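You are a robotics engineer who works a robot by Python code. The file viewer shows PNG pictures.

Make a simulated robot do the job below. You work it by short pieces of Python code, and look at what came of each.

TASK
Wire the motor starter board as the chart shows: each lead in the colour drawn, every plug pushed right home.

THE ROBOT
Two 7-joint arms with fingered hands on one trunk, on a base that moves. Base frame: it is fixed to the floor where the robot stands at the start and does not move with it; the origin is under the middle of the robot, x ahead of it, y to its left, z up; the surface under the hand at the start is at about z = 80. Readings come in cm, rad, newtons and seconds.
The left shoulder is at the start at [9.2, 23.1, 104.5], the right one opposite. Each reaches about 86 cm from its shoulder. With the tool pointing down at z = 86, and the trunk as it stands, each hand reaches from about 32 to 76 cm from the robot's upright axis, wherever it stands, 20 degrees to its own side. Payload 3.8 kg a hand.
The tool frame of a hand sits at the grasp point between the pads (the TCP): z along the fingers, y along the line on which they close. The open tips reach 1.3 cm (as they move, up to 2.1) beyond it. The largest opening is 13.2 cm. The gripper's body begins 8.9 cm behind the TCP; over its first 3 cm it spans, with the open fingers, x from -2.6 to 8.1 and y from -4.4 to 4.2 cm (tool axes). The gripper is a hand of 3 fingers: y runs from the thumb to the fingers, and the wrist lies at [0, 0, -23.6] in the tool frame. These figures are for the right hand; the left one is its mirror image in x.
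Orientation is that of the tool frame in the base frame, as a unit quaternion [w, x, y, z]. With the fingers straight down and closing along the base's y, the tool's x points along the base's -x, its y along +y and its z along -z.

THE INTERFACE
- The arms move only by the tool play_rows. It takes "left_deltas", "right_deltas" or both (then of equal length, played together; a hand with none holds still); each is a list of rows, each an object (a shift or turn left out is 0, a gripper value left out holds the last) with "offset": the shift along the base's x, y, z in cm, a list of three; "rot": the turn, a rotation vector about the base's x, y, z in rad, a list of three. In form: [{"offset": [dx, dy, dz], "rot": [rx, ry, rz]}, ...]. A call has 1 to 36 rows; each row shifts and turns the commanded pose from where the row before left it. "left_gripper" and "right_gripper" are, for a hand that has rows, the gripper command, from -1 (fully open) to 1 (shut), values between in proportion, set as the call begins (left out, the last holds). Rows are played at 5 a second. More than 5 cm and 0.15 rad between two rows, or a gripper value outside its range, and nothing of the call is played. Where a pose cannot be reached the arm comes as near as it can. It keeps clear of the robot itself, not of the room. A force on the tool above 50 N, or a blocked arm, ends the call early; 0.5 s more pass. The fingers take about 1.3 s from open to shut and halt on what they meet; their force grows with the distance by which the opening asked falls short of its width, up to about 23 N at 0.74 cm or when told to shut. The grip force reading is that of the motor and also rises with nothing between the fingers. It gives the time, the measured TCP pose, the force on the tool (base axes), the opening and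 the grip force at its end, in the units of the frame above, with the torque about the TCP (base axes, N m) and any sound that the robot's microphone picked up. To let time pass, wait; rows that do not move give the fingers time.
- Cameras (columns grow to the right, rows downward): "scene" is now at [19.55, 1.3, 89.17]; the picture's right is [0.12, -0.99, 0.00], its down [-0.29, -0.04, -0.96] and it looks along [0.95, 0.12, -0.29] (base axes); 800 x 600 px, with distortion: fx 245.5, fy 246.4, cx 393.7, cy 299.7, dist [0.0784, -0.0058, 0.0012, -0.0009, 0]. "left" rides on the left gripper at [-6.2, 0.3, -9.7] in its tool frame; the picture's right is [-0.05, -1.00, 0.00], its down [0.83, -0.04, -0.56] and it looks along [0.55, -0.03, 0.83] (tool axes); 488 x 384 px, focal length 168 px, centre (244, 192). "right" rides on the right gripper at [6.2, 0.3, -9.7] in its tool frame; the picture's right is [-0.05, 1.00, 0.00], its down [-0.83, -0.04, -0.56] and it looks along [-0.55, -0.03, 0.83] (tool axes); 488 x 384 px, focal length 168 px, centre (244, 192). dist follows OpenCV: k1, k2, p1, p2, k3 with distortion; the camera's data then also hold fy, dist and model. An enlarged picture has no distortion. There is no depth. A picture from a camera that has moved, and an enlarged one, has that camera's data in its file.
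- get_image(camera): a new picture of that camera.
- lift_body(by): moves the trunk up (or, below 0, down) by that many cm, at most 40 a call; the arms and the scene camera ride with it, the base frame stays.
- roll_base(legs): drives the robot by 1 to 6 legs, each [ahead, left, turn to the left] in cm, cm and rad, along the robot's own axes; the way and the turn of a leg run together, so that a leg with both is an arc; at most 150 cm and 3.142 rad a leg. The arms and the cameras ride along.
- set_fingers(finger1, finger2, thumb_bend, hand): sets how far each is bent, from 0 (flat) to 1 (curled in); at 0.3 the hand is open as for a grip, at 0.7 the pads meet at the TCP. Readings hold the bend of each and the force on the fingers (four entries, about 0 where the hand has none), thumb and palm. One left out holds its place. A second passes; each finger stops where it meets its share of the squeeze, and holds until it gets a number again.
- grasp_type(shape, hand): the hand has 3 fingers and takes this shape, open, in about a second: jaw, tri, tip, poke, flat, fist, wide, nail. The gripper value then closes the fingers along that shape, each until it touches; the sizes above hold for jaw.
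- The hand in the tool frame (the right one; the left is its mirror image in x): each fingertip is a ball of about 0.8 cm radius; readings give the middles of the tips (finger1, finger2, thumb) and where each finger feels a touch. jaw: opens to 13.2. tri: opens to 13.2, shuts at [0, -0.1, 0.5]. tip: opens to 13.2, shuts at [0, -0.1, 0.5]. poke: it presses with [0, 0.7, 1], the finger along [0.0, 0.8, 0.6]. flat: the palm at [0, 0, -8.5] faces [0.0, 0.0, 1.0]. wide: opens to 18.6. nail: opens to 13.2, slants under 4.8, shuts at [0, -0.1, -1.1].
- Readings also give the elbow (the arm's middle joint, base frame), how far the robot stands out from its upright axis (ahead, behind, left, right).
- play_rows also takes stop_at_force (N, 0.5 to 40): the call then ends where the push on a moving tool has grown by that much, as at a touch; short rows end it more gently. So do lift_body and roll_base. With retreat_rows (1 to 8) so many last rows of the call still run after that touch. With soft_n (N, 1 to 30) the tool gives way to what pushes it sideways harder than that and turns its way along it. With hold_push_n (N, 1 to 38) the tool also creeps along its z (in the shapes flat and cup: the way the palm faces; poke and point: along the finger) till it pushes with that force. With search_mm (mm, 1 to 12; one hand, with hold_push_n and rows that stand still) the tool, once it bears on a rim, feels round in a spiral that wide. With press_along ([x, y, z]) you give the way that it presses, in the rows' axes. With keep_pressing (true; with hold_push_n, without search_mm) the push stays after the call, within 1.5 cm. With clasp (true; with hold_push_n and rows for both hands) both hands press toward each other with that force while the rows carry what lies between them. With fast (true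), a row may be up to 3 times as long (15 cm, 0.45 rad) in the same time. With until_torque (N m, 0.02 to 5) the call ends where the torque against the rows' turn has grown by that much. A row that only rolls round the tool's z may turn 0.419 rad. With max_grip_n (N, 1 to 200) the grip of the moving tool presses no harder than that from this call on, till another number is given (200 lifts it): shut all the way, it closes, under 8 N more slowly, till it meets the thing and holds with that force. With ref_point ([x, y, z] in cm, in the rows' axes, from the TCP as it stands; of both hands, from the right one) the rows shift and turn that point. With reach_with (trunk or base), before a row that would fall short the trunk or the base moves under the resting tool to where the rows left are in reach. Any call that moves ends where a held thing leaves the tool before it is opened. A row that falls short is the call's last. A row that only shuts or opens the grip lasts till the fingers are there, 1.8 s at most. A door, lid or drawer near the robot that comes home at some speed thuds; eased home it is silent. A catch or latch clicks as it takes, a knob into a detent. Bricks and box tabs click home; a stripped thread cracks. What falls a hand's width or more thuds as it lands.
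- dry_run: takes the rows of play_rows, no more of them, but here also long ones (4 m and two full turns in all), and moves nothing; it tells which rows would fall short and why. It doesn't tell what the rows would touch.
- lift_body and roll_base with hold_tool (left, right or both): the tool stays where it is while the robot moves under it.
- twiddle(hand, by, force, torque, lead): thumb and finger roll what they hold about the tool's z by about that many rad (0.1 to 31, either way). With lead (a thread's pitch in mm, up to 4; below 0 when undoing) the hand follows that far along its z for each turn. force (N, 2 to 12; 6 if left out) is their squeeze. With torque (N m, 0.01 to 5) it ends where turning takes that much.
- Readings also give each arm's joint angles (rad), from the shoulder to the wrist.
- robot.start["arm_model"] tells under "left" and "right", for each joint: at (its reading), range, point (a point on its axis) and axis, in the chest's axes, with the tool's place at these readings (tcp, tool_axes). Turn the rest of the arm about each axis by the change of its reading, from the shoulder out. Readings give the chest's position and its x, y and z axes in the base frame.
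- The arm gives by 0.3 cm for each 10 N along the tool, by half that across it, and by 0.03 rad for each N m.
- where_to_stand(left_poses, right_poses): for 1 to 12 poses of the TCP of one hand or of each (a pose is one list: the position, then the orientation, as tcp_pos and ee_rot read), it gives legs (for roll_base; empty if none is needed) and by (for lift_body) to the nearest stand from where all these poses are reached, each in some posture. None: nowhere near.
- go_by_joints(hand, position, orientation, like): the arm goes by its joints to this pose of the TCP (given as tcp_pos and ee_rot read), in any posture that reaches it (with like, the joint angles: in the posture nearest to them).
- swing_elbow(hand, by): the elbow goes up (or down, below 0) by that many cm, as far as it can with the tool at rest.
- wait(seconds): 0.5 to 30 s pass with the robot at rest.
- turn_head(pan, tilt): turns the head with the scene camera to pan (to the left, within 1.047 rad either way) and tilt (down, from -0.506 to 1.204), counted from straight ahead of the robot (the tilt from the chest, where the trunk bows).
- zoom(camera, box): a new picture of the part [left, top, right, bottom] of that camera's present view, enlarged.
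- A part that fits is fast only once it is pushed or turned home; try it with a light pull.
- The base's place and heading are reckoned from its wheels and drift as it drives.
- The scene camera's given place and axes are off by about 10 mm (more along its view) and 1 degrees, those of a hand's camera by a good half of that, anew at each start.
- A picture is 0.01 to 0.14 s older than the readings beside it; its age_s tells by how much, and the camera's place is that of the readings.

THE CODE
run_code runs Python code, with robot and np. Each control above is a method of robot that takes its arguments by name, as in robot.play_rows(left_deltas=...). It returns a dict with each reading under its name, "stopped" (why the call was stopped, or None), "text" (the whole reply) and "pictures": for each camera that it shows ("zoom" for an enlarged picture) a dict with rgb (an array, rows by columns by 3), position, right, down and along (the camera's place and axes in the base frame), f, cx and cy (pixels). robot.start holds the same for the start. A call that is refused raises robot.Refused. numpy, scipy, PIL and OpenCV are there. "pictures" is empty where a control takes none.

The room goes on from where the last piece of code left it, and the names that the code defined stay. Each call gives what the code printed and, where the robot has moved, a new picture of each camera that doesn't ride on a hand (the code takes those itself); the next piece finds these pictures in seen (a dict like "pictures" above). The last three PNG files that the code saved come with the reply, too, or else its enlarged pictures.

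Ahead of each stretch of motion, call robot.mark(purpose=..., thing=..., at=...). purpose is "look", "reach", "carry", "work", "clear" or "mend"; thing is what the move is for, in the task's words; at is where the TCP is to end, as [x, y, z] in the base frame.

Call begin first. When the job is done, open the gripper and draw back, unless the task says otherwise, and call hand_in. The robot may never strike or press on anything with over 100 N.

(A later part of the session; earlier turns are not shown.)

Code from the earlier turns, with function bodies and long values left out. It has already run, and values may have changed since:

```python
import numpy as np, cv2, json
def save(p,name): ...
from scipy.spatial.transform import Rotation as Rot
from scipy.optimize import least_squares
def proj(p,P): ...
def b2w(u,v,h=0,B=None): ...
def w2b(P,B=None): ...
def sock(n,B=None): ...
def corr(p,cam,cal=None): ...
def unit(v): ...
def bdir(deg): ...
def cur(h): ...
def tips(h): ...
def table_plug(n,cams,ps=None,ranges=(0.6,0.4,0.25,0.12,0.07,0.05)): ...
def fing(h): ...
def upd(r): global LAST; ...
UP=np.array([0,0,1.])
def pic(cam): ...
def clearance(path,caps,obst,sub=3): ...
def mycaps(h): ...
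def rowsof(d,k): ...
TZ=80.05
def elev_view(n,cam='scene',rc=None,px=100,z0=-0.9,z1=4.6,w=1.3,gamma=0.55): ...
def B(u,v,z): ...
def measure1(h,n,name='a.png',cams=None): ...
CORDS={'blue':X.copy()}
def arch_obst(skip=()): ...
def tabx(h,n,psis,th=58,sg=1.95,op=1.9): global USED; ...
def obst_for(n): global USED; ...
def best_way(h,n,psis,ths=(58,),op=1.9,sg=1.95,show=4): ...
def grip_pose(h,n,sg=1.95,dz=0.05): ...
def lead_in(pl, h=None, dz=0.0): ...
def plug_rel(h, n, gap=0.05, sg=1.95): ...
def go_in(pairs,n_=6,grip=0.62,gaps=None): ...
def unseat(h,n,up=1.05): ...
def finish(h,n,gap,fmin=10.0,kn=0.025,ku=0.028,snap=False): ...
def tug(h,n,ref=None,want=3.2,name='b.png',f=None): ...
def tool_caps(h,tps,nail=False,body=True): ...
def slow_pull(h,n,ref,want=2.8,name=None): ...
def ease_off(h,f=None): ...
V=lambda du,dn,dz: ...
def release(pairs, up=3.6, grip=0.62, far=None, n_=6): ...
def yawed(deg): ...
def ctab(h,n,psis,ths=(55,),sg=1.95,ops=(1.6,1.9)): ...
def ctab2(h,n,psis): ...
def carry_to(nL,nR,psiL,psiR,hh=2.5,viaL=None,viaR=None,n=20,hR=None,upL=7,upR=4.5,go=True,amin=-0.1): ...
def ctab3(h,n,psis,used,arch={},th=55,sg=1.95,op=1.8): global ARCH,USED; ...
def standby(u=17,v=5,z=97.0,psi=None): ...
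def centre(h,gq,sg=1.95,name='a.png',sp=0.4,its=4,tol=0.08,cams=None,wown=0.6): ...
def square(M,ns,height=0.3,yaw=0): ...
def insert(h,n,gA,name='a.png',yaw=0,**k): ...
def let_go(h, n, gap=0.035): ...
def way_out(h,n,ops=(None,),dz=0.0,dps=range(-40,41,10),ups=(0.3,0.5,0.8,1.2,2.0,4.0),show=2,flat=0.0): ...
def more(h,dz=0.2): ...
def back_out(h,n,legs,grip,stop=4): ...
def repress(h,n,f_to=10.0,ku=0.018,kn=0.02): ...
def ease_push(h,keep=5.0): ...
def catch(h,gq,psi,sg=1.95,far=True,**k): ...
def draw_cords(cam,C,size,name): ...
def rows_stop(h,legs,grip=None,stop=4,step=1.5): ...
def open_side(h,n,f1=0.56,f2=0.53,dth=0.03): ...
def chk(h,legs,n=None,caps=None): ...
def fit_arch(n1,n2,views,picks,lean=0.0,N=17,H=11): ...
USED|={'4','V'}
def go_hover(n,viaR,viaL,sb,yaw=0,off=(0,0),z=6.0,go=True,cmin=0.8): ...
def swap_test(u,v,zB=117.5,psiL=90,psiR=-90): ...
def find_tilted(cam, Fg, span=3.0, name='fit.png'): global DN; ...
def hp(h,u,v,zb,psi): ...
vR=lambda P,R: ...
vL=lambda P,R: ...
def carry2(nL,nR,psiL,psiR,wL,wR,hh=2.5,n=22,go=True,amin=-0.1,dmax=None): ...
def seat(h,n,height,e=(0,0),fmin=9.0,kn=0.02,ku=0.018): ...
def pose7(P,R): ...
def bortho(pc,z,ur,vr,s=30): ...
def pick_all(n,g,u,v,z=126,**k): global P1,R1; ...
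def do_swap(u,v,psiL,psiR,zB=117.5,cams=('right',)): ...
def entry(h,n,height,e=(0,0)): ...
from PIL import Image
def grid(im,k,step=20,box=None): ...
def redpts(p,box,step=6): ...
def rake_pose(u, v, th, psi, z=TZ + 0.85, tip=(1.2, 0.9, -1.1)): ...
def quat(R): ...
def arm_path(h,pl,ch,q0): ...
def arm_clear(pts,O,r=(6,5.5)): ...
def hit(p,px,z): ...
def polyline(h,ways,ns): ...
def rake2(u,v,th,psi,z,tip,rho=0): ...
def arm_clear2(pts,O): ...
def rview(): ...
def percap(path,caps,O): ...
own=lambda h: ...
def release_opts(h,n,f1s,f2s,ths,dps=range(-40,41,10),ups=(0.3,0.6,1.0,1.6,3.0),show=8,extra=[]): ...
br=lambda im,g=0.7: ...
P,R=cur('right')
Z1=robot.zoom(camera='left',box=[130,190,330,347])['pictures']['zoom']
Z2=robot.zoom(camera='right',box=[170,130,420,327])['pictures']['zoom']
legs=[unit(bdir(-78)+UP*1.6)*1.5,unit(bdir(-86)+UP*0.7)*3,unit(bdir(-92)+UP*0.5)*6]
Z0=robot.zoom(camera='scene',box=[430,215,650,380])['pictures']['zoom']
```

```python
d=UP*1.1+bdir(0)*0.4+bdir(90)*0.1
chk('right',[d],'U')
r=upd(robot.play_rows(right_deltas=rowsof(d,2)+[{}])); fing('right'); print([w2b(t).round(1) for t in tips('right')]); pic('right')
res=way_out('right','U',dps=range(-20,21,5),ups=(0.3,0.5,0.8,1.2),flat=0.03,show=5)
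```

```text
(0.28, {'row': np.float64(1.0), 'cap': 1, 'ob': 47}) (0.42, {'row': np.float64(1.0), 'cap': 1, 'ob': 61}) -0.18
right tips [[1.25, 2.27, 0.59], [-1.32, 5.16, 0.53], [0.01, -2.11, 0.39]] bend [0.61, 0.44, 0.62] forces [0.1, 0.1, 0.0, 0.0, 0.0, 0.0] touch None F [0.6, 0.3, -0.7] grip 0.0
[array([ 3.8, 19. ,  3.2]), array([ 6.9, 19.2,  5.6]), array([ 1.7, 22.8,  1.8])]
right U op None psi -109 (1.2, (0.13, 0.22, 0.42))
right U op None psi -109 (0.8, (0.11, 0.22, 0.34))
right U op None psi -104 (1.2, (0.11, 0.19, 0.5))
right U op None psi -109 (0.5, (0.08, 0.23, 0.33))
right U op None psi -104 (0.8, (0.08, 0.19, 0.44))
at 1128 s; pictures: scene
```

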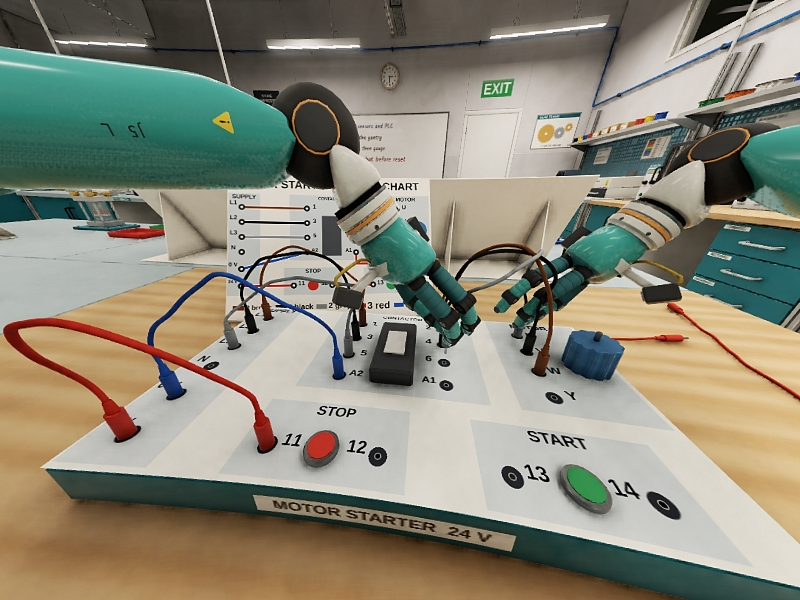

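```python
legs=[unit(bdir(-100)+UP*0.6)*3,unit(bdir(-90)+UP*0.45)*7]
chk('right',legs,'U')
rows_stop('right',legs); fing('right'); print([w2b(t).round(1) for t in tips('right')])
Z0=robot.zoom(camera='scene',box=[430,215,650,380])['pictures']['zoom']; Image.fromarray(br(Z0['rgb'])).save('c.png')
ims=[elev_view('U',c,gamma=0.45) for c in ('scene','right')]; Image.fromarray(np.hstack(ims)).resize((936,990)).save('b.png')
gB=measure1('left','6','a.png')
```

```text
(-0.01, {'row': np.float64(0.0), 'cap': 1, 'ob': 47}) (0.11, {'row': np.float64(0.0), 'cap': 2, 'ob': 60}) 0.53
right moved [-1.1 -8.8  4.5]  [] [0.7, -0.3, -0.2] None
right tips [[1.25, 2.27, 0.59], [-1.32, 5.16, 0.53], [-0.03, -2.2, 0.38]] bend [0.61, 0.44, 0.62] forces [0.0, 0.0, 0.0, 0.1, 0.0, 0.1] touch None F [0.7, -0.3, -0.2] grip 0.0
[array([-5.1, 19.9,  7.7]), array([-2. , 20. , 10.1]), array([-7.3, 23.7,  6.3])]
left 6 tip-hole [ 0.22 -0.1   1.27] tilt 3.6 [ 0.061 -0.017] ['scene', 'left', 'right'] [(26, 0.008), (28, 0.005), (31, 0.01)] True tool [-1.46 -0.28  1.74] [-0.463 -0.314  0.829]
at 1145 s; pictures: scene, c.png, b.png, a.png
```

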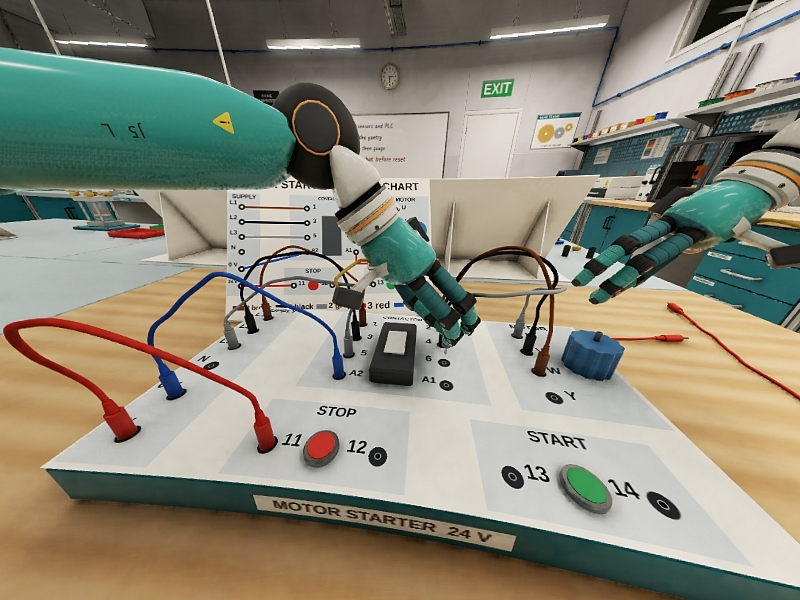

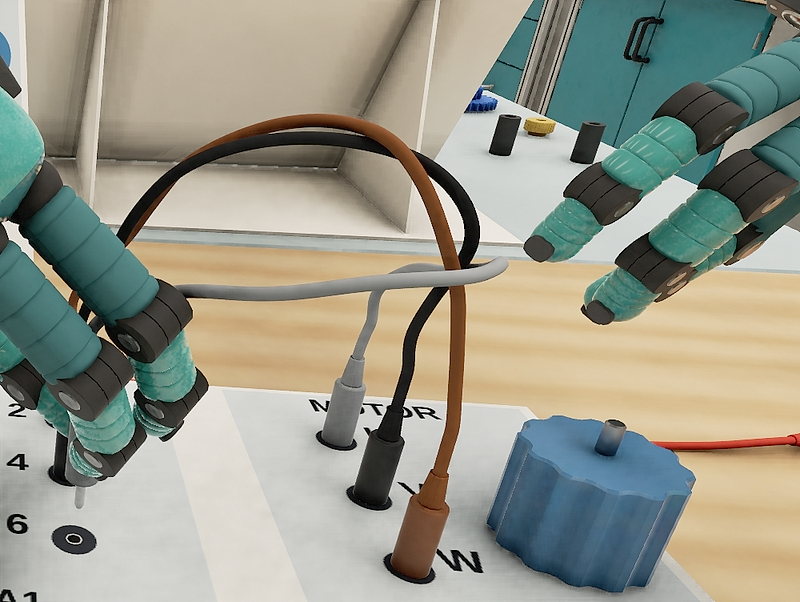

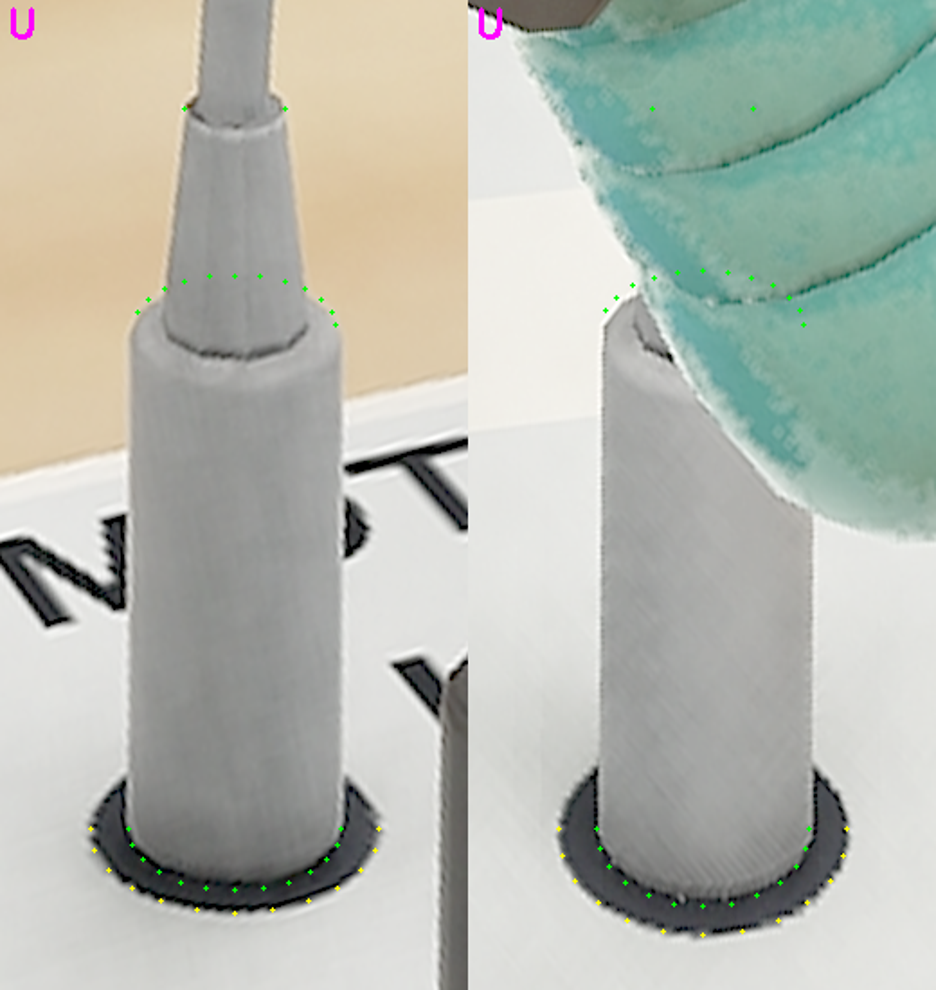

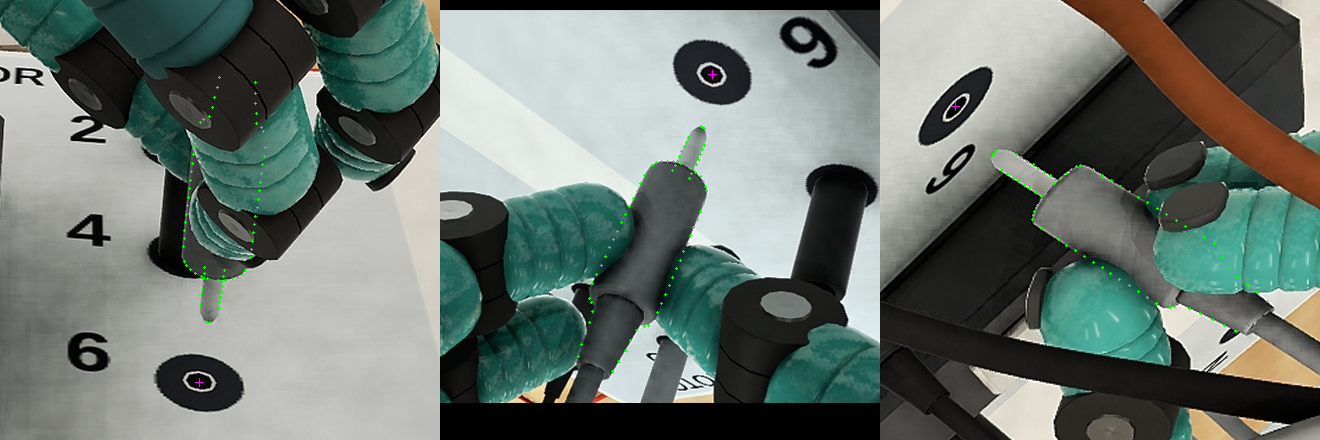

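```python
ims=[elev_view(n,'scene',gamma=0.45) for n in ('U','V','W','11','A2')]; Image.fromarray(np.hstack(ims)).resize((1560,660),Image.BICUBIC).save('a.png')
ims=[elev_view(n,'right',gamma=0.45) for n in ('U','V','W')]; Image.fromarray(np.hstack(ims)).resize((1170,825),Image.BICUBIC).save('b.png')
```

```text
at 1164 s; pictures: a.png, b.png
```

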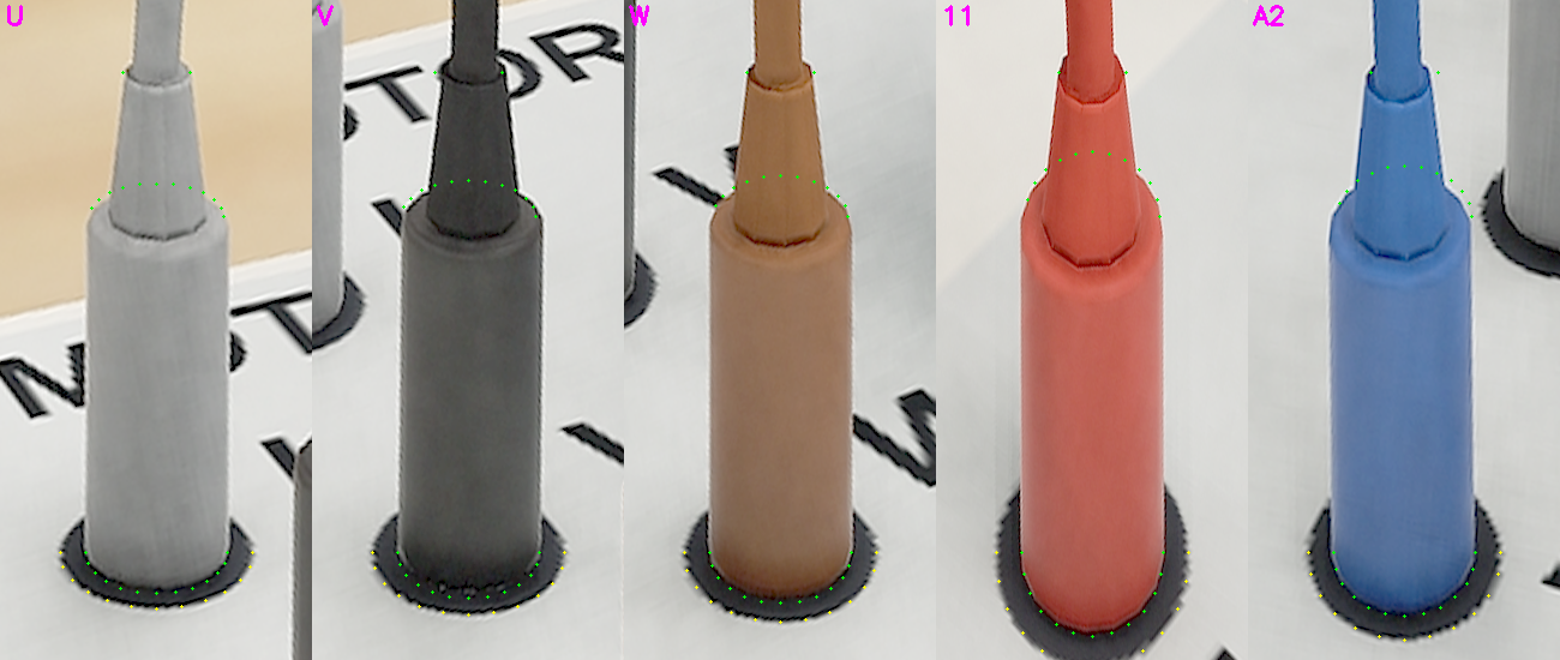

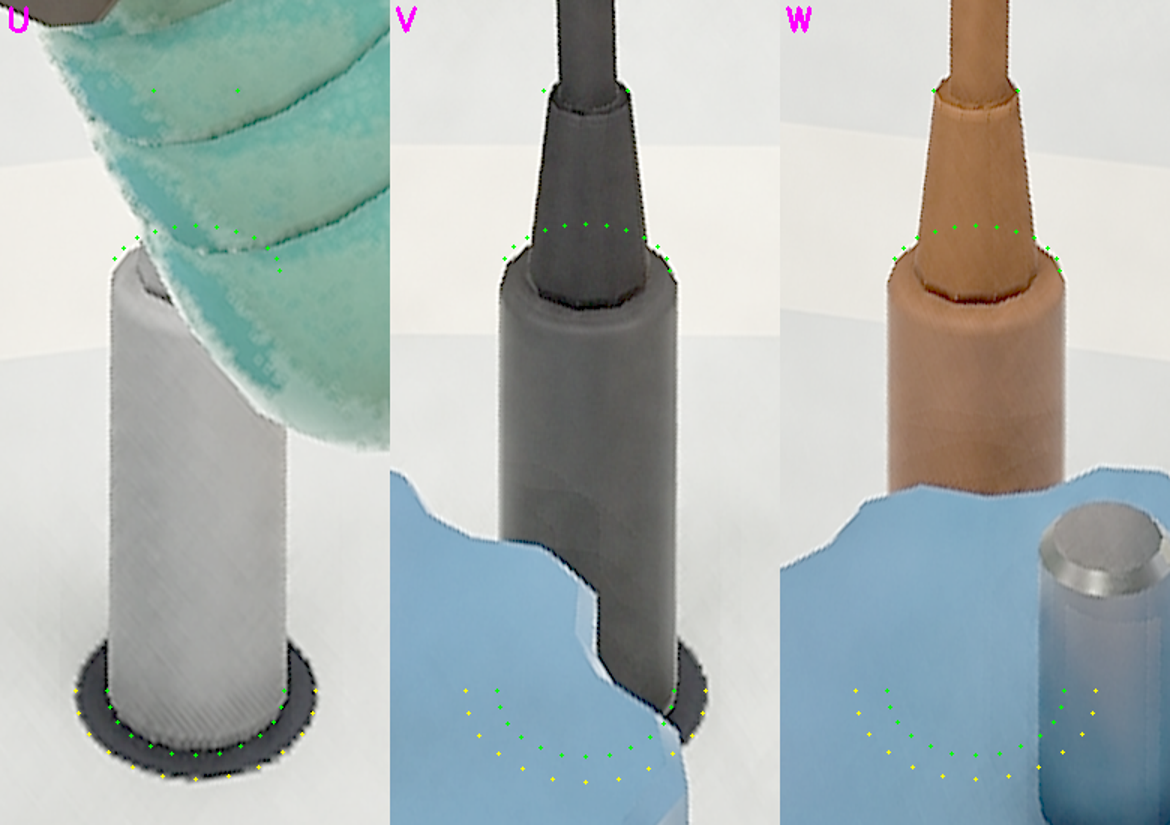

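```python
gB=measure1('left','6','a.png'); assert gB['ok']
robot.mark(purpose='work',thing='grey lead plug into socket 6',at=[float(x) for x in cur('left')[0]+[0,0,-2.6]])
ok,g2=insert('left','6',gB); print(ok)
if ok:
    ims=[elev_view('6',c,gamma=0.45) for c in ('scene','left','right')]; Image.fromarray(np.hstack(ims)).resize((1170,825),Image.BICUBIC).save('b.png')
```

```text
left 6 tip-hole [ 0.22 -0.1   1.27] tilt 3.6 [ 0.061 -0.017] ['scene', 'left', 'right'] [(25, 0.008), (29, 0.006), (31, 0.01)] True tool [-1.46 -0.28  1.74] [-0.463 -0.314  0.829]
left 6 tip-hole [ 0.01 -0.06  0.26] tilt 0.6 [ 0.004 -0.009] ['scene', 'left', 'right'] [(23, 0.004), (28, 0.005), (27, 0.016)] True tool [-1.46 -0.28  1.74] [-0.46  -0.312  0.831]
left 6 entry pinch moved [0.07 0.14] gap~ 0.73 F [0.  0.1 3.9]  [] [17.4, 17.0] off -0.04
left 6 push pinch moved [0.05 0.2 ] gap~ 0.17 F [1.3 0.2 7.9]  ['heard: snap'] [17.7, 16.7] off -0.04
left 6 more pinch moved [0.1  0.04] gap~ 0.09 F [-0.3 -0.1  9.2]  [] [17.5, 18.0] off -0.07
True
at 1180 s; pictures: scene, a.png, b.png
```

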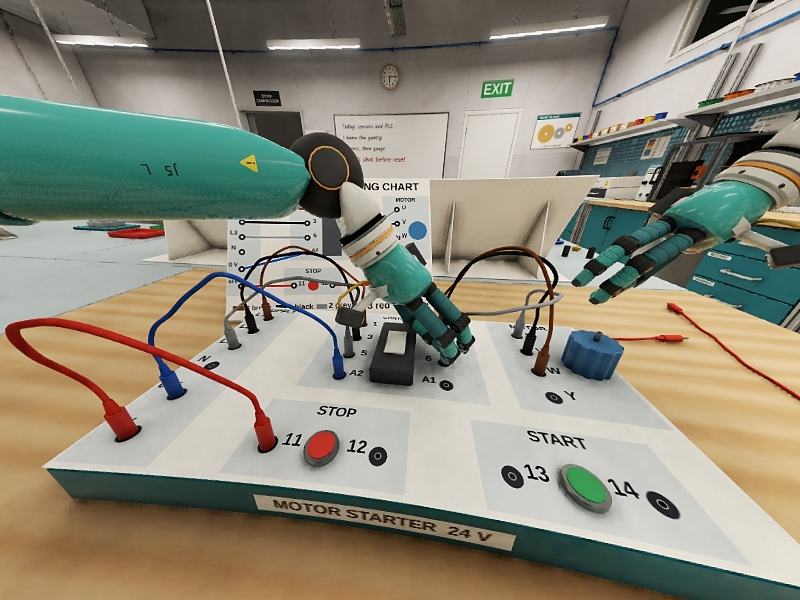

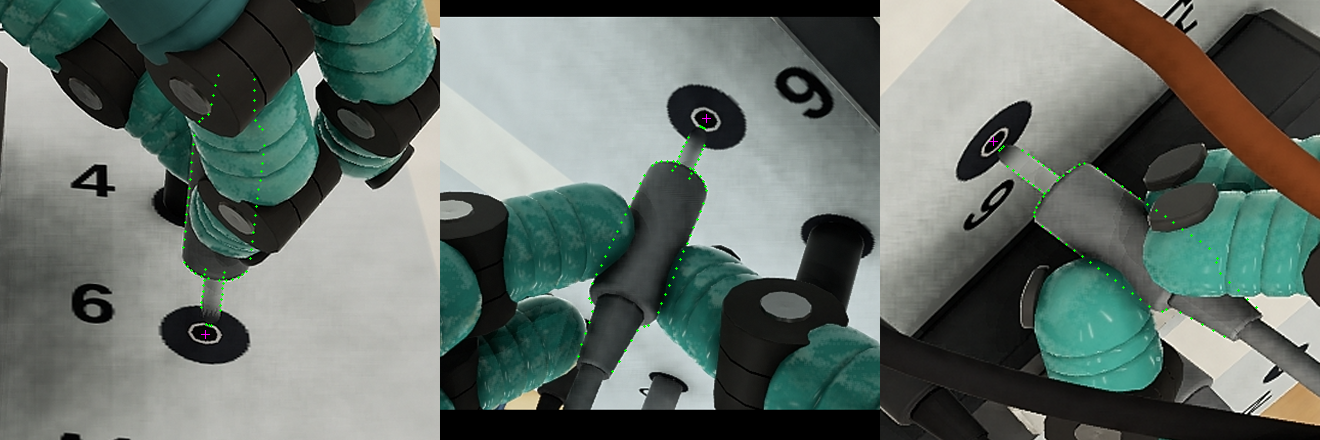

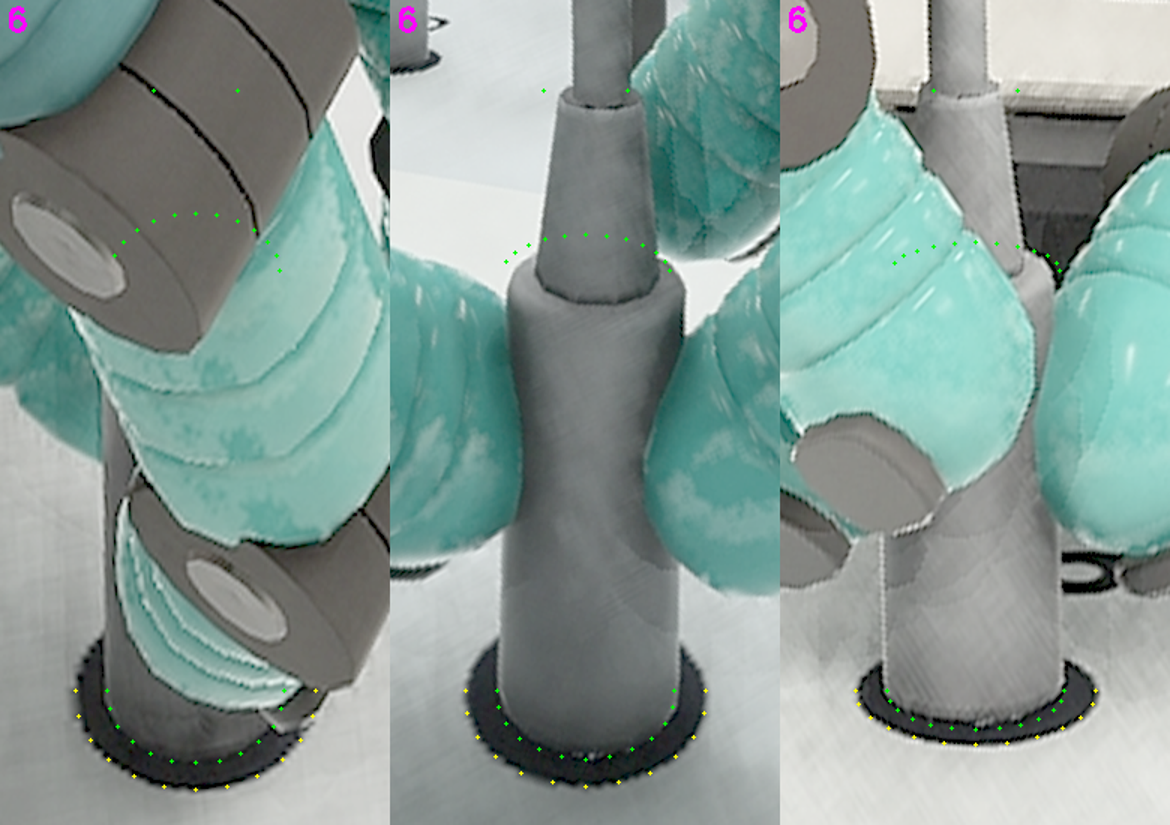

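```python
robot.mark(purpose='clear',thing='grey lead plug in socket 6',at=[float(x) for x in cur('left')[0]+bdir(30)*5+[0,0,7]])
ease_push('left',4.0); open_side('left','6',f1=0.54,f2=0.50)
print([w2b(t).round(1) for t in tips('left')])
res=way_out('left','6',dps=range(-70,31,10),flat=0.0,show=6)
Z0=robot.zoom(camera='scene',box=[380,235,580,385])['pictures']['zoom']; Image.fromarray(br(Z0['rgb'])).save('a.png')
p=pic('right'); q=pic('left'); Image.fromarray(np.hstack([q['rgb'],p['rgb']]).astype(np.uint8)).resize((1464,576)).save('b.png')
```

```text
eased [-0.2  1.4  6.1]
left tips [[-1.27, 3.34, 0.4], [1.28, 4.08, 0.47], [0.05, -0.44, 0.33]] bend [0.55, 0.5, 0.7] forces [0.0, 0.0, 0.0, 0.0, 1.9, 0.0] touch [None, None, [-0.38, 0.12, 0.43]] F [0.23, -0.17, 2.43] grip 1.1
[array([13.4, 10.4,  1.8]), array([11.4, 11.4,  3.2]), array([14.7, 14.1,  1.3])]
left 6 op None psi 114 (1.2, (0.38, 0.11, -0.13))
left 6 op None psi 104 (0.8, (0.18, 0.14, -0.13))
left 6 op None psi 104 (1.2, (0.37, 0.33, -0.17))
left 6 op None psi 114 (0.8, (0.21, -0.36, -0.08))
left 6 op None psi 94 (0.8, (0.16, -0.09, -0.18))
left 6 op None psi 114 (2.0, (0.49, 0.45, -0.2))
at 1181 s; pictures: scene, a.png, b.png
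```

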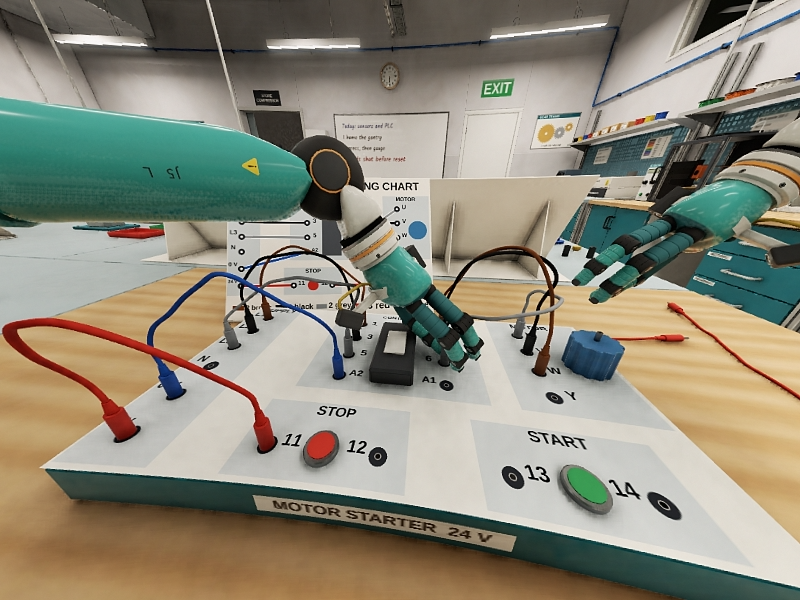

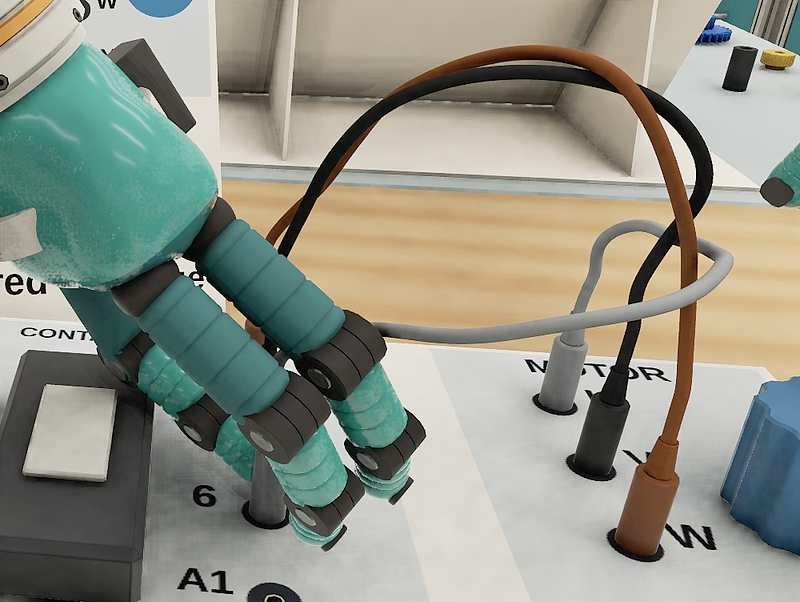

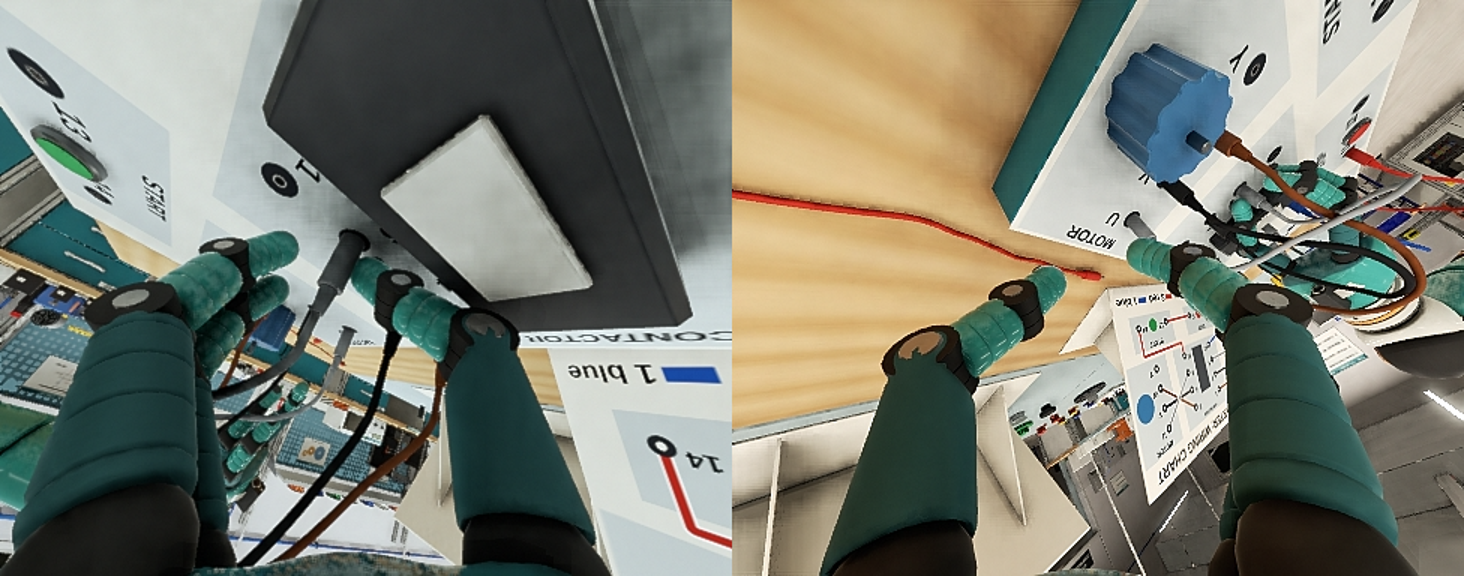

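```python
Vs=[corr(Z0,'scene'),corr(p,'right'),corr(q,'left')]
pk=[[(390,330),(450,335),(520,331),(590,320),(660,303),(700,287),(724,262),(700,245),(640,226),(605,237),(593,268),(580,302)],
    [((x-732)/1.5,y/1.5) for x,y in ((1240,266),(1280,246),(1330,220),(1380,193),(1420,178),(1270,215),(1300,224),(1340,215),(1380,205))],
    [(x/1.5,y/1.5) for x,y in ((312,322),(297,350),(265,375),(225,392),(330,392),(305,413),(265,418),(225,418))]]
init=np.array([b2w(*w) for w in ((14.5,13,4),(14.1,12.7,5.7),(12.7,12.2,6.8),(10.8,11.9,7.3),(8.8,11.7,7.7),(6.8,11.6,8.2),(4.8,11.7,8.8),(2.9,12.1,9.5),(1.5,13.5,10),(1.4,15.5,10.2),(2,17.4,10),(2.7,19,9.2),(3,20.3,7.7),(3,20.9,5.9),(3,21,4))])
def fit_from(init,views,picks):
    A,B_=init[0],init[-1]
    def res(x):
        Y=np.vstack([A,x.reshape(-1,3),B_]); out=[]
        for p,pk_ in zip(views,picks):
            uv=proj(p,Y); Q=np.array(pk_,float); a,b=uv[:-1],uv[1:]; ab=b-a; s=np.clip(((Q[:,None]-a)*ab).sum(2)/((ab*ab).sum(1)+1e-9),0,1); D=np.linalg.norm(Q[:,None]-(a+s[...,None]*ab),axis=2).min(1)
            out.append(D/(p['f']/np.linalg.norm(Y.mean(0)-p['position']))/0.2)
        L=np.linalg.norm(np.diff(Y,axis=0),axis=1); out+=[(L-L.mean())/0.1,[(L.sum()-27)/1.5],np.diff(np.vstack([A-UP*1.8,Y,B_-UP*1.8]),2,axis=0).ravel()/0.6,(Y-init).ravel()/3]
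        return np.concatenate(out)
    f=least_squares(res,init[1:-1].ravel(),max_nfev=60,loss='soft_l1'); Y=np.vstack([A,f.x.reshape(-1,3),B_]); print('cost',round(f.cost,1),'len',np.linalg.norm(np.diff(Y,axis=0),axis=1).sum().round(1)); print(np.array([w2b(y) for y in Y]).round(1).tolist()); return Y
Yg=fit_from(init,Vs,pk)
ims=[]
for p_ in Vs:
    im=np.asarray(p_['rgb']).astype(np.uint8); k=450/im.shape[0]; im=cv2.resize(im,None,fx=k,fy=k).copy()
    for q_ in proj(p_,Yg)*k: cv2.circle(im,(int(q_[0]),int(q_[1])),3,(255,0,255),-1)
    ims.append(im)
Image.fromarray(np.hstack(ims)).save('a.png')
```

```text
cost 24.4 len 28.6
[[14.5, 13.0, 4.0], [13.5, 13.0, 5.8], [12.1, 12.7, 7.2], [10.3, 12.0, 7.9], [8.5, 11.2, 8.4], [6.7, 10.7, 9.2], [5.0, 10.4, 10.2], [3.1, 10.2, 11.0], [2.9, 12.2, 10.5], [3.0, 14.2, 9.9], [3.0, 16.2, 9.4], [3.1, 18.1, 8.8], [3.1, 19.9, 7.9], [3.1, 20.9, 6.0], [3.0, 21.0, 4.0]]
at 1181 s; pictures: a.png
```

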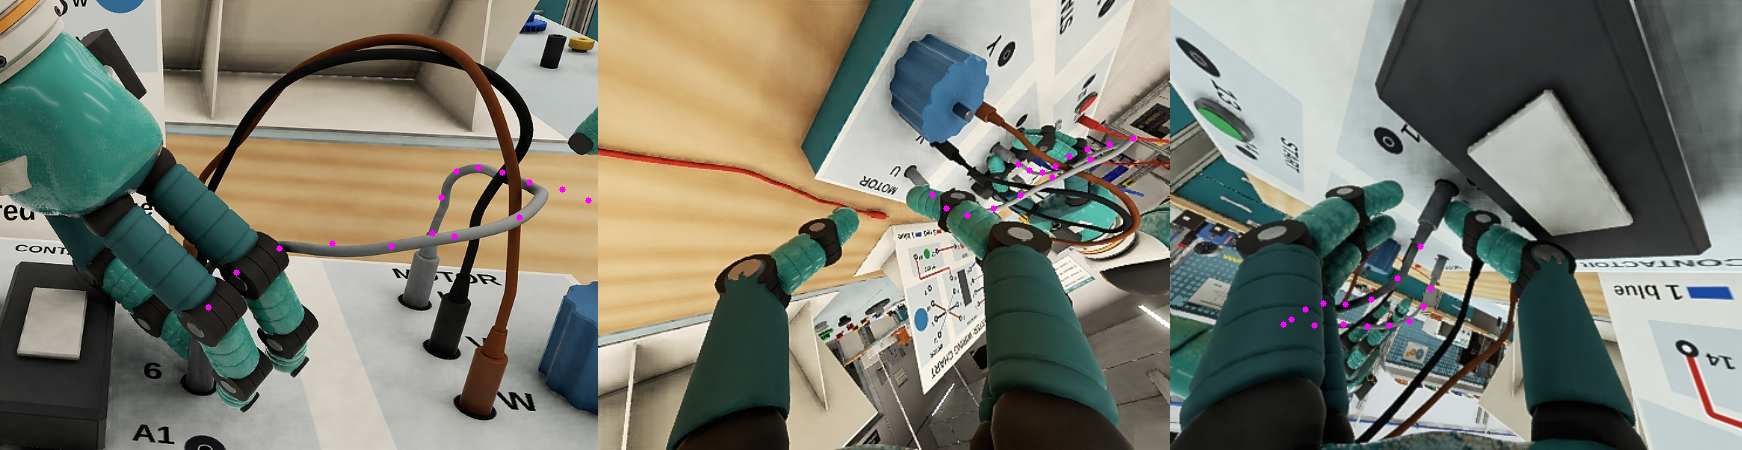

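```python
CORDS['grey2']=Yg
O,AO=obst_for('6'); own6=[(sock('6')+[0,0,0.6],sock('6')+[0,0,2.2],0.59),(sock('6'),sock('6')+[0,0,4],0.3)]
P,R=cur('left'); cp=mycaps('left'); rng=np.random.default_rng(0); V3=lambda u,v,z:bdir(90)*u+bdir(180)*v+UP*z
def score(x):
    pts=np.array([P+V3(*x[0:3]),P+V3(*x[3:6]),P+V3(*x[6:9]),P+V3(*x[9:12])]); path=(pts,Rot.from_matrix([R]*4))
    c=(clearance(path,cp,O,4)[0],clearance(path,cp,AO,6)[0],clearance(path,cp,own6,5)[0]); L=np.linalg.norm(np.diff(pts,axis=0),axis=1).sum()
    return min(c[0],c[1],c[2]+0.3,0.8)+0.05*sum(np.minimum(c,1))-0.01*L,c
x=np.array([0.25,0.4,0.5, 1.8,0.3,2.8, 2.6,-2,6.5, 2.5,-7,11]); s,c=score(x); print(s,c)
for it in range(250):
    y=x+rng.normal(size=12)*np.array([0.08]*3+[0.3]*3+[0.6]*3+[0,0,0])*(rng.random(12)<0.5); 
    if np.linalg.norm(y[:3])>0.9: continue
    s2,c2=score(y)
    if s2>s: x,s,c=y,s2,c2
print(x.round(2),s,c)
```

```text
0.09067659988032717 (0.5, 0.19, 0.11)
[ 0.3   0.53  0.65  1.33  0.08  2.12  2.68 -2.82  6.4   2.5  -7.   11.  ] 0.4753637705870295 (0.57, 0.58, 0.24)
at 1181 s; pictures: none, as the robot has not moved
```

```python
pts=[np.zeros(3)]+[V3(*x[i:i+3]) for i in (0,3,6,9)]; legs=[pts[i+1]-pts[i] for i in range(4)]
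ok=rows_stop('left',legs); fing('left'); print([w2b(t).round(1) for t in tips('left')])
p=pic('right'); q=pic('left'); Image.fromarray(np.hstack([q['rgb'],p['rgb']]).astype(np.uint8)).resize((1464,576)).save('b.png')
ims=[elev_view(n,'scene',gamma=0.45) for n in ('6','4','U')]; Image.fromarray(np.hstack(ims)).resize((936,660),Image.BICUBIC).save('a.png')
```

```text
left moved [-6.4  3.6 11. ]  [] [0.5, 0.4, -0.1] None
left tips [[-1.18, 3.52, 0.54], [1.28, 4.08, 0.47], [0.01, -1.13, 0.53]] bend [0.54, 0.5, 0.7] forces [0.0, 0.1, 0.1, 0.0, 0.0, 0.1] touch None F [0.5, 0.4, -0.1] grip 0.1
[array([15.5,  3.3, 12.8]), array([13.7,  4.4, 14.2]), array([17.3,  7.6, 11.9])]
at 1187 s; pictures: scene, b.png, a.png
```

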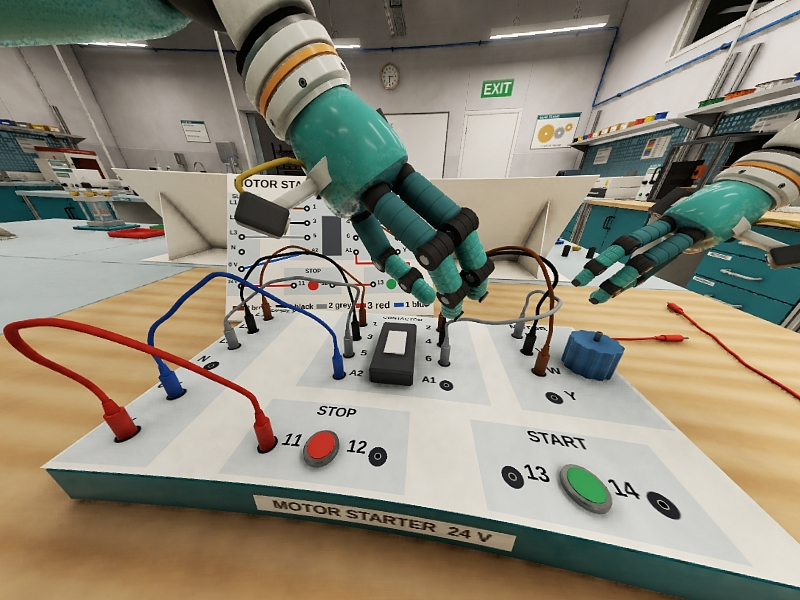

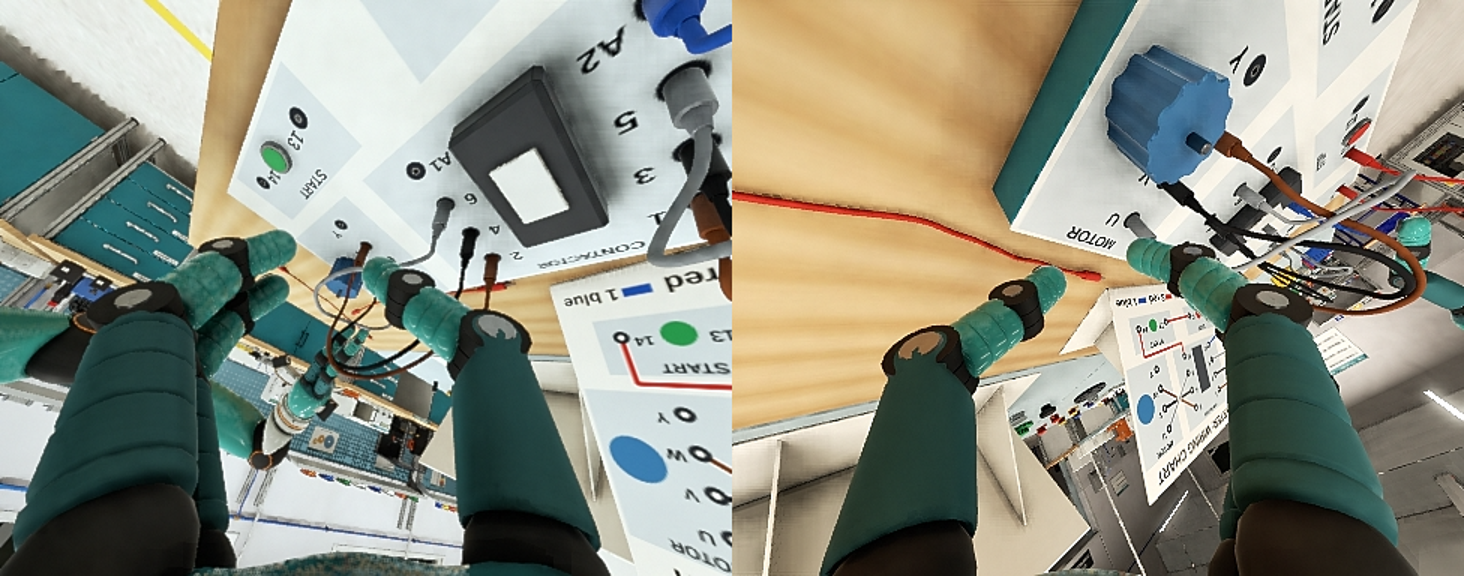

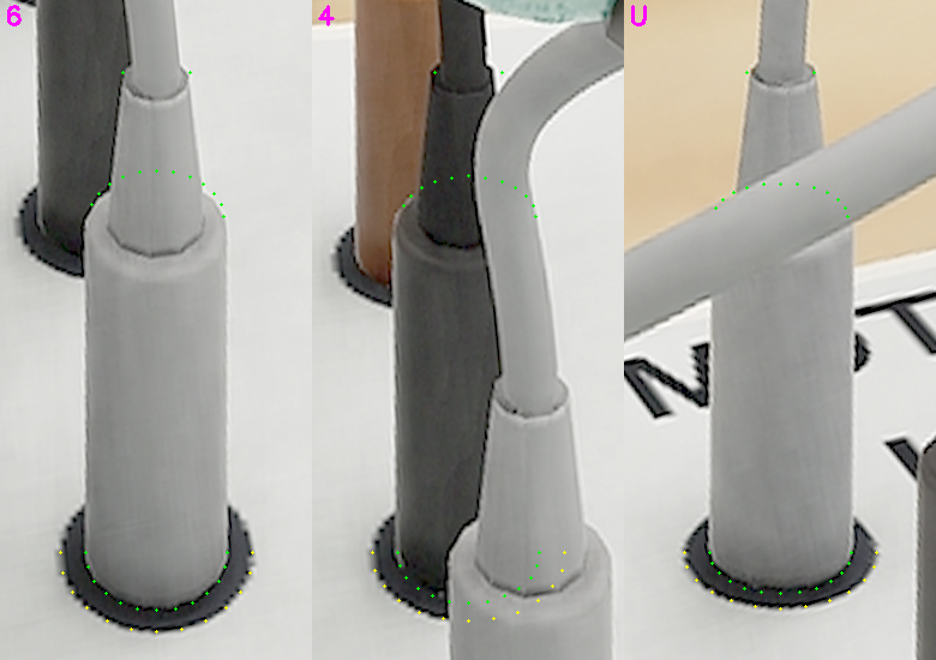

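```python
THING='red lead'
print(w2b(cur('right')[0]).round(1),w2b(cur('left')[0]).round(1))
ps=pic('scene'); g0=table_plug('red3',['scene'],ranges=(0.6,0.4,0.25,0.12,0.07)); print(w2b(g0['F']-1.4*g0['a']))
viaR=[(B(-13,19,94),0.3),(B(-22,13,91),0.8)]; viaL=[(B(19,3,100),0.5)]
pl=go_hover('red3',viaR,viaL,standby(17,4),z=6.5,go=False)
```

```text
[-6.2 22.3  7.6] [17.   6.7 12.7]
red3 F [43.86 -9.36 80.65] a [-0.919  0.394  0.   ] [0] 9.0
[-26.85454955  10.00801417  -3.84887937]
[-6.2 22.3  7.6] [17.   6.7 12.7] 12 every row is in reach (19.78, 0) [(4.05, 4.48), (7.95, 5.85)]
at 1187 s; pictures: scene, fit.png
```

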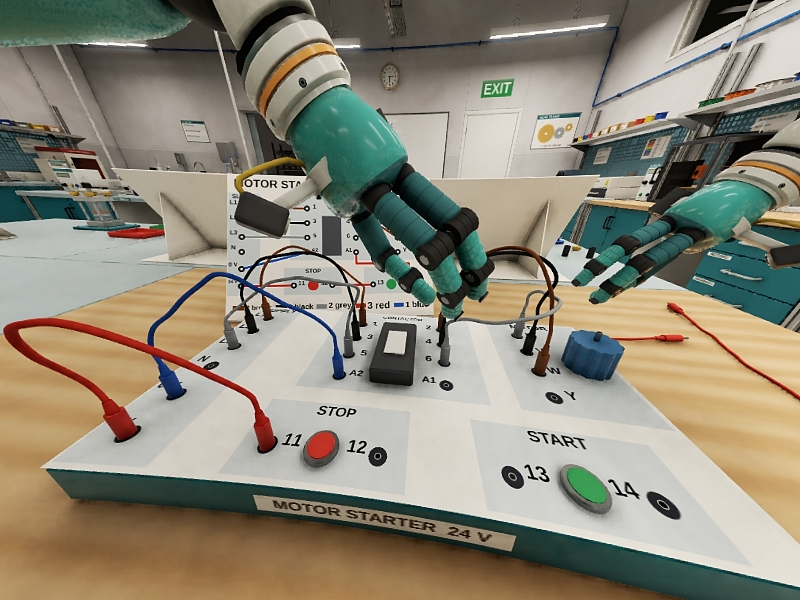

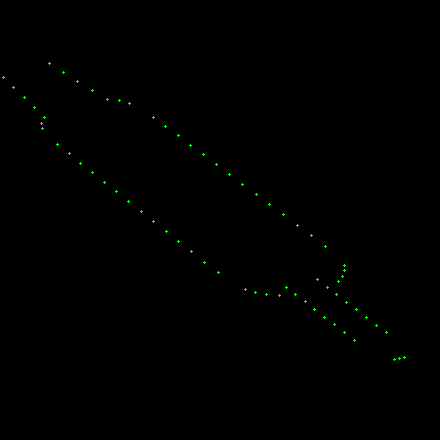

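```python
g=go_hover('red3',viaR,viaL,standby(17,4),z=6.5)
```

```text
[-6.2 22.3  7.6] [17.   6.7 12.7] 12 every row is in reach (19.78, 0) [(4.05, 4.48), (7.95, 5.85)]
right at [44.9  -9.98 86.45] off [-0.25 -0.07 -0.1 ] ang 0.25 F [0.0, 0.4, -0.6] q [ 0.72  1.32 -0.57  1.63  1.39 -1.54 -0.96]
left at [ 45.14  40.46 102.13] off [-0.11  0.    0.1 ] ang 0.5 F [-0.1, -0.8, -0.3] q [ 1.26  1.18 -0.86  2.37 -1.6   1.11  2.14]
['stops so far: 1, the hardest at 54 N']
red3 F [43.84 -9.31 80.61] a [-0.901  0.431  0.054] [69] 0.28
[-26.86865521   9.96421325  -3.95937557]
at 1191 s; pictures: scene, fit.png, a.png
```

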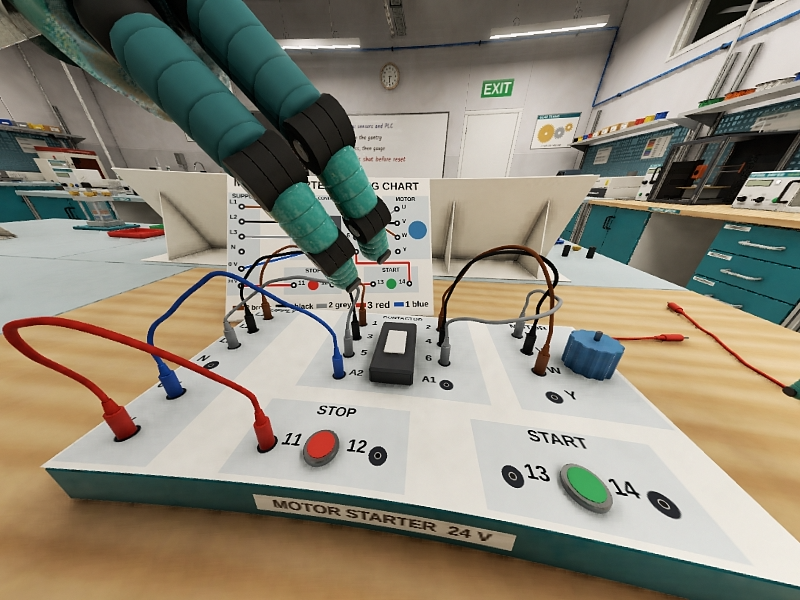

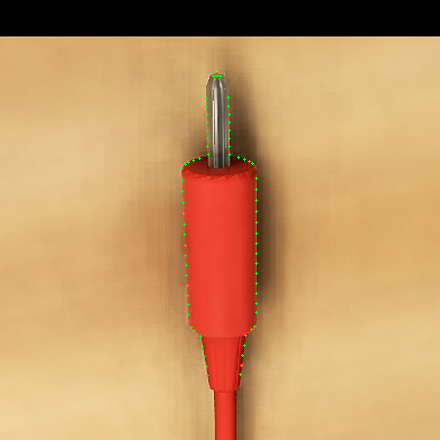

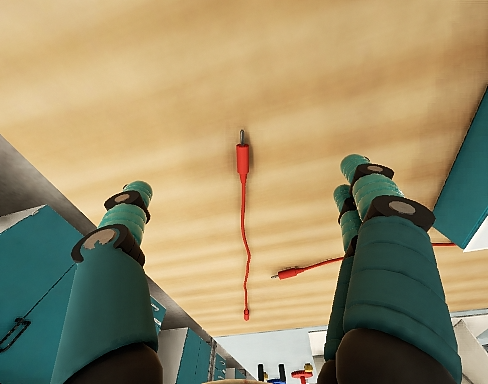

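```python
pc=corr(pic('right'),'right'); a_=hit(pc,(271,277),TZ+0.58); b_=hit(pc,(303,269),TZ+0.58); print('red2',w2b(a_).round(1),w2b(b_).round(1))
ok=pick_all('red3',g,12.5,0); print(ok)
```

```text
red2 [-27.9  30.7  -3.9] [-22.7  29.9  -3.9]
right at [44.98 -9.83 80.81] off [-0.16  0.01 -0.12] ang 0.38 F [-0.7, 0.8, -0.5] q [ 0.68  1.24 -0.62  1.57  1.31 -1.46 -0.93]
['stops so far: 1, the hardest at 54 N']
red3 F [43.77 -9.34 80.78] a [-0.901  0.433  0.035] [69] 0.35
corr [ 0.01 -0.13 -1.4 ] plug z 0.68 [[1.16, 1.89, -1.05], [-1.2, 1.76, -1.1], [-0.05, -2.19, -1.19]]
STOPPED stopped in row 7 (right hand): the force on the tool changed by as much as was asked; the commanded pose now lies on the row's line, as far along as the tool got
right at [44.86 -9.86 79.66] off [-0.2   0.02  0.45] ang 0.24 F [-0.6, 0.4, 0.3] q [ 0.67  1.23 -0.62  1.55  1.3  -1.44 -0.94]
['stops so far: 1, the hardest at 54 N', "stopped in row 7 (right hand): the force on the tool changed by as much as was asked; the commanded pose now lies on the row's line, as far along as the tool got"]
right tips [[1.16, 2.07, -1.01], [-1.2, 1.76, -1.1], [-0.03, -2.0, -1.2]] bend [0.69, 0.69, 0.52] forces [0.0, 0.5, 0.0, 0.0, 0.0, 0.0] touch [None, [-1.22, 1.77, -0.26], None] F [-0.6, 0.4, 0.3] grip 0.0
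tips over bench [0.76 0.84 0.94]
plug centre in tool [ 0.13 -0.09 -0.93]
None 0.83
right tips [[1.26, 1.12, -1.18], [-1.21, 0.97, -1.15], [-0.02, -1.28, -1.31]] bend [0.73, 0.74, 0.9] forces [4.2, 6.0, 0.0, 0.1, 9.7, 0.1] touch [[1.07, 0.53, -1.13], [-1.17, 0.44, -1.01], [-0.06, -0.71, -1.06]] F [0.22, -0.15, 1.77] grip 13.7
None
right tips [[1.26, 1.12, -1.18], [-1.19, 0.98, -1.08], [-0.02, -1.28, -1.31]] bend [0.73, 0.74, 0.9] forces [4.6, 5.6, 0.0, 0.0, 10.2, 0.1] touch [[1.06, 0.64, -1.12], [-1.08, 0.39, -0.99], [0.01, -0.67, -1.07]] F [-0.8, -0.2, 0.1] grip 13.8
touch offsets [0.06, 0.09, 0.24]
True
at 1198 s; pictures: scene, fit.png, a.png, b.png
```

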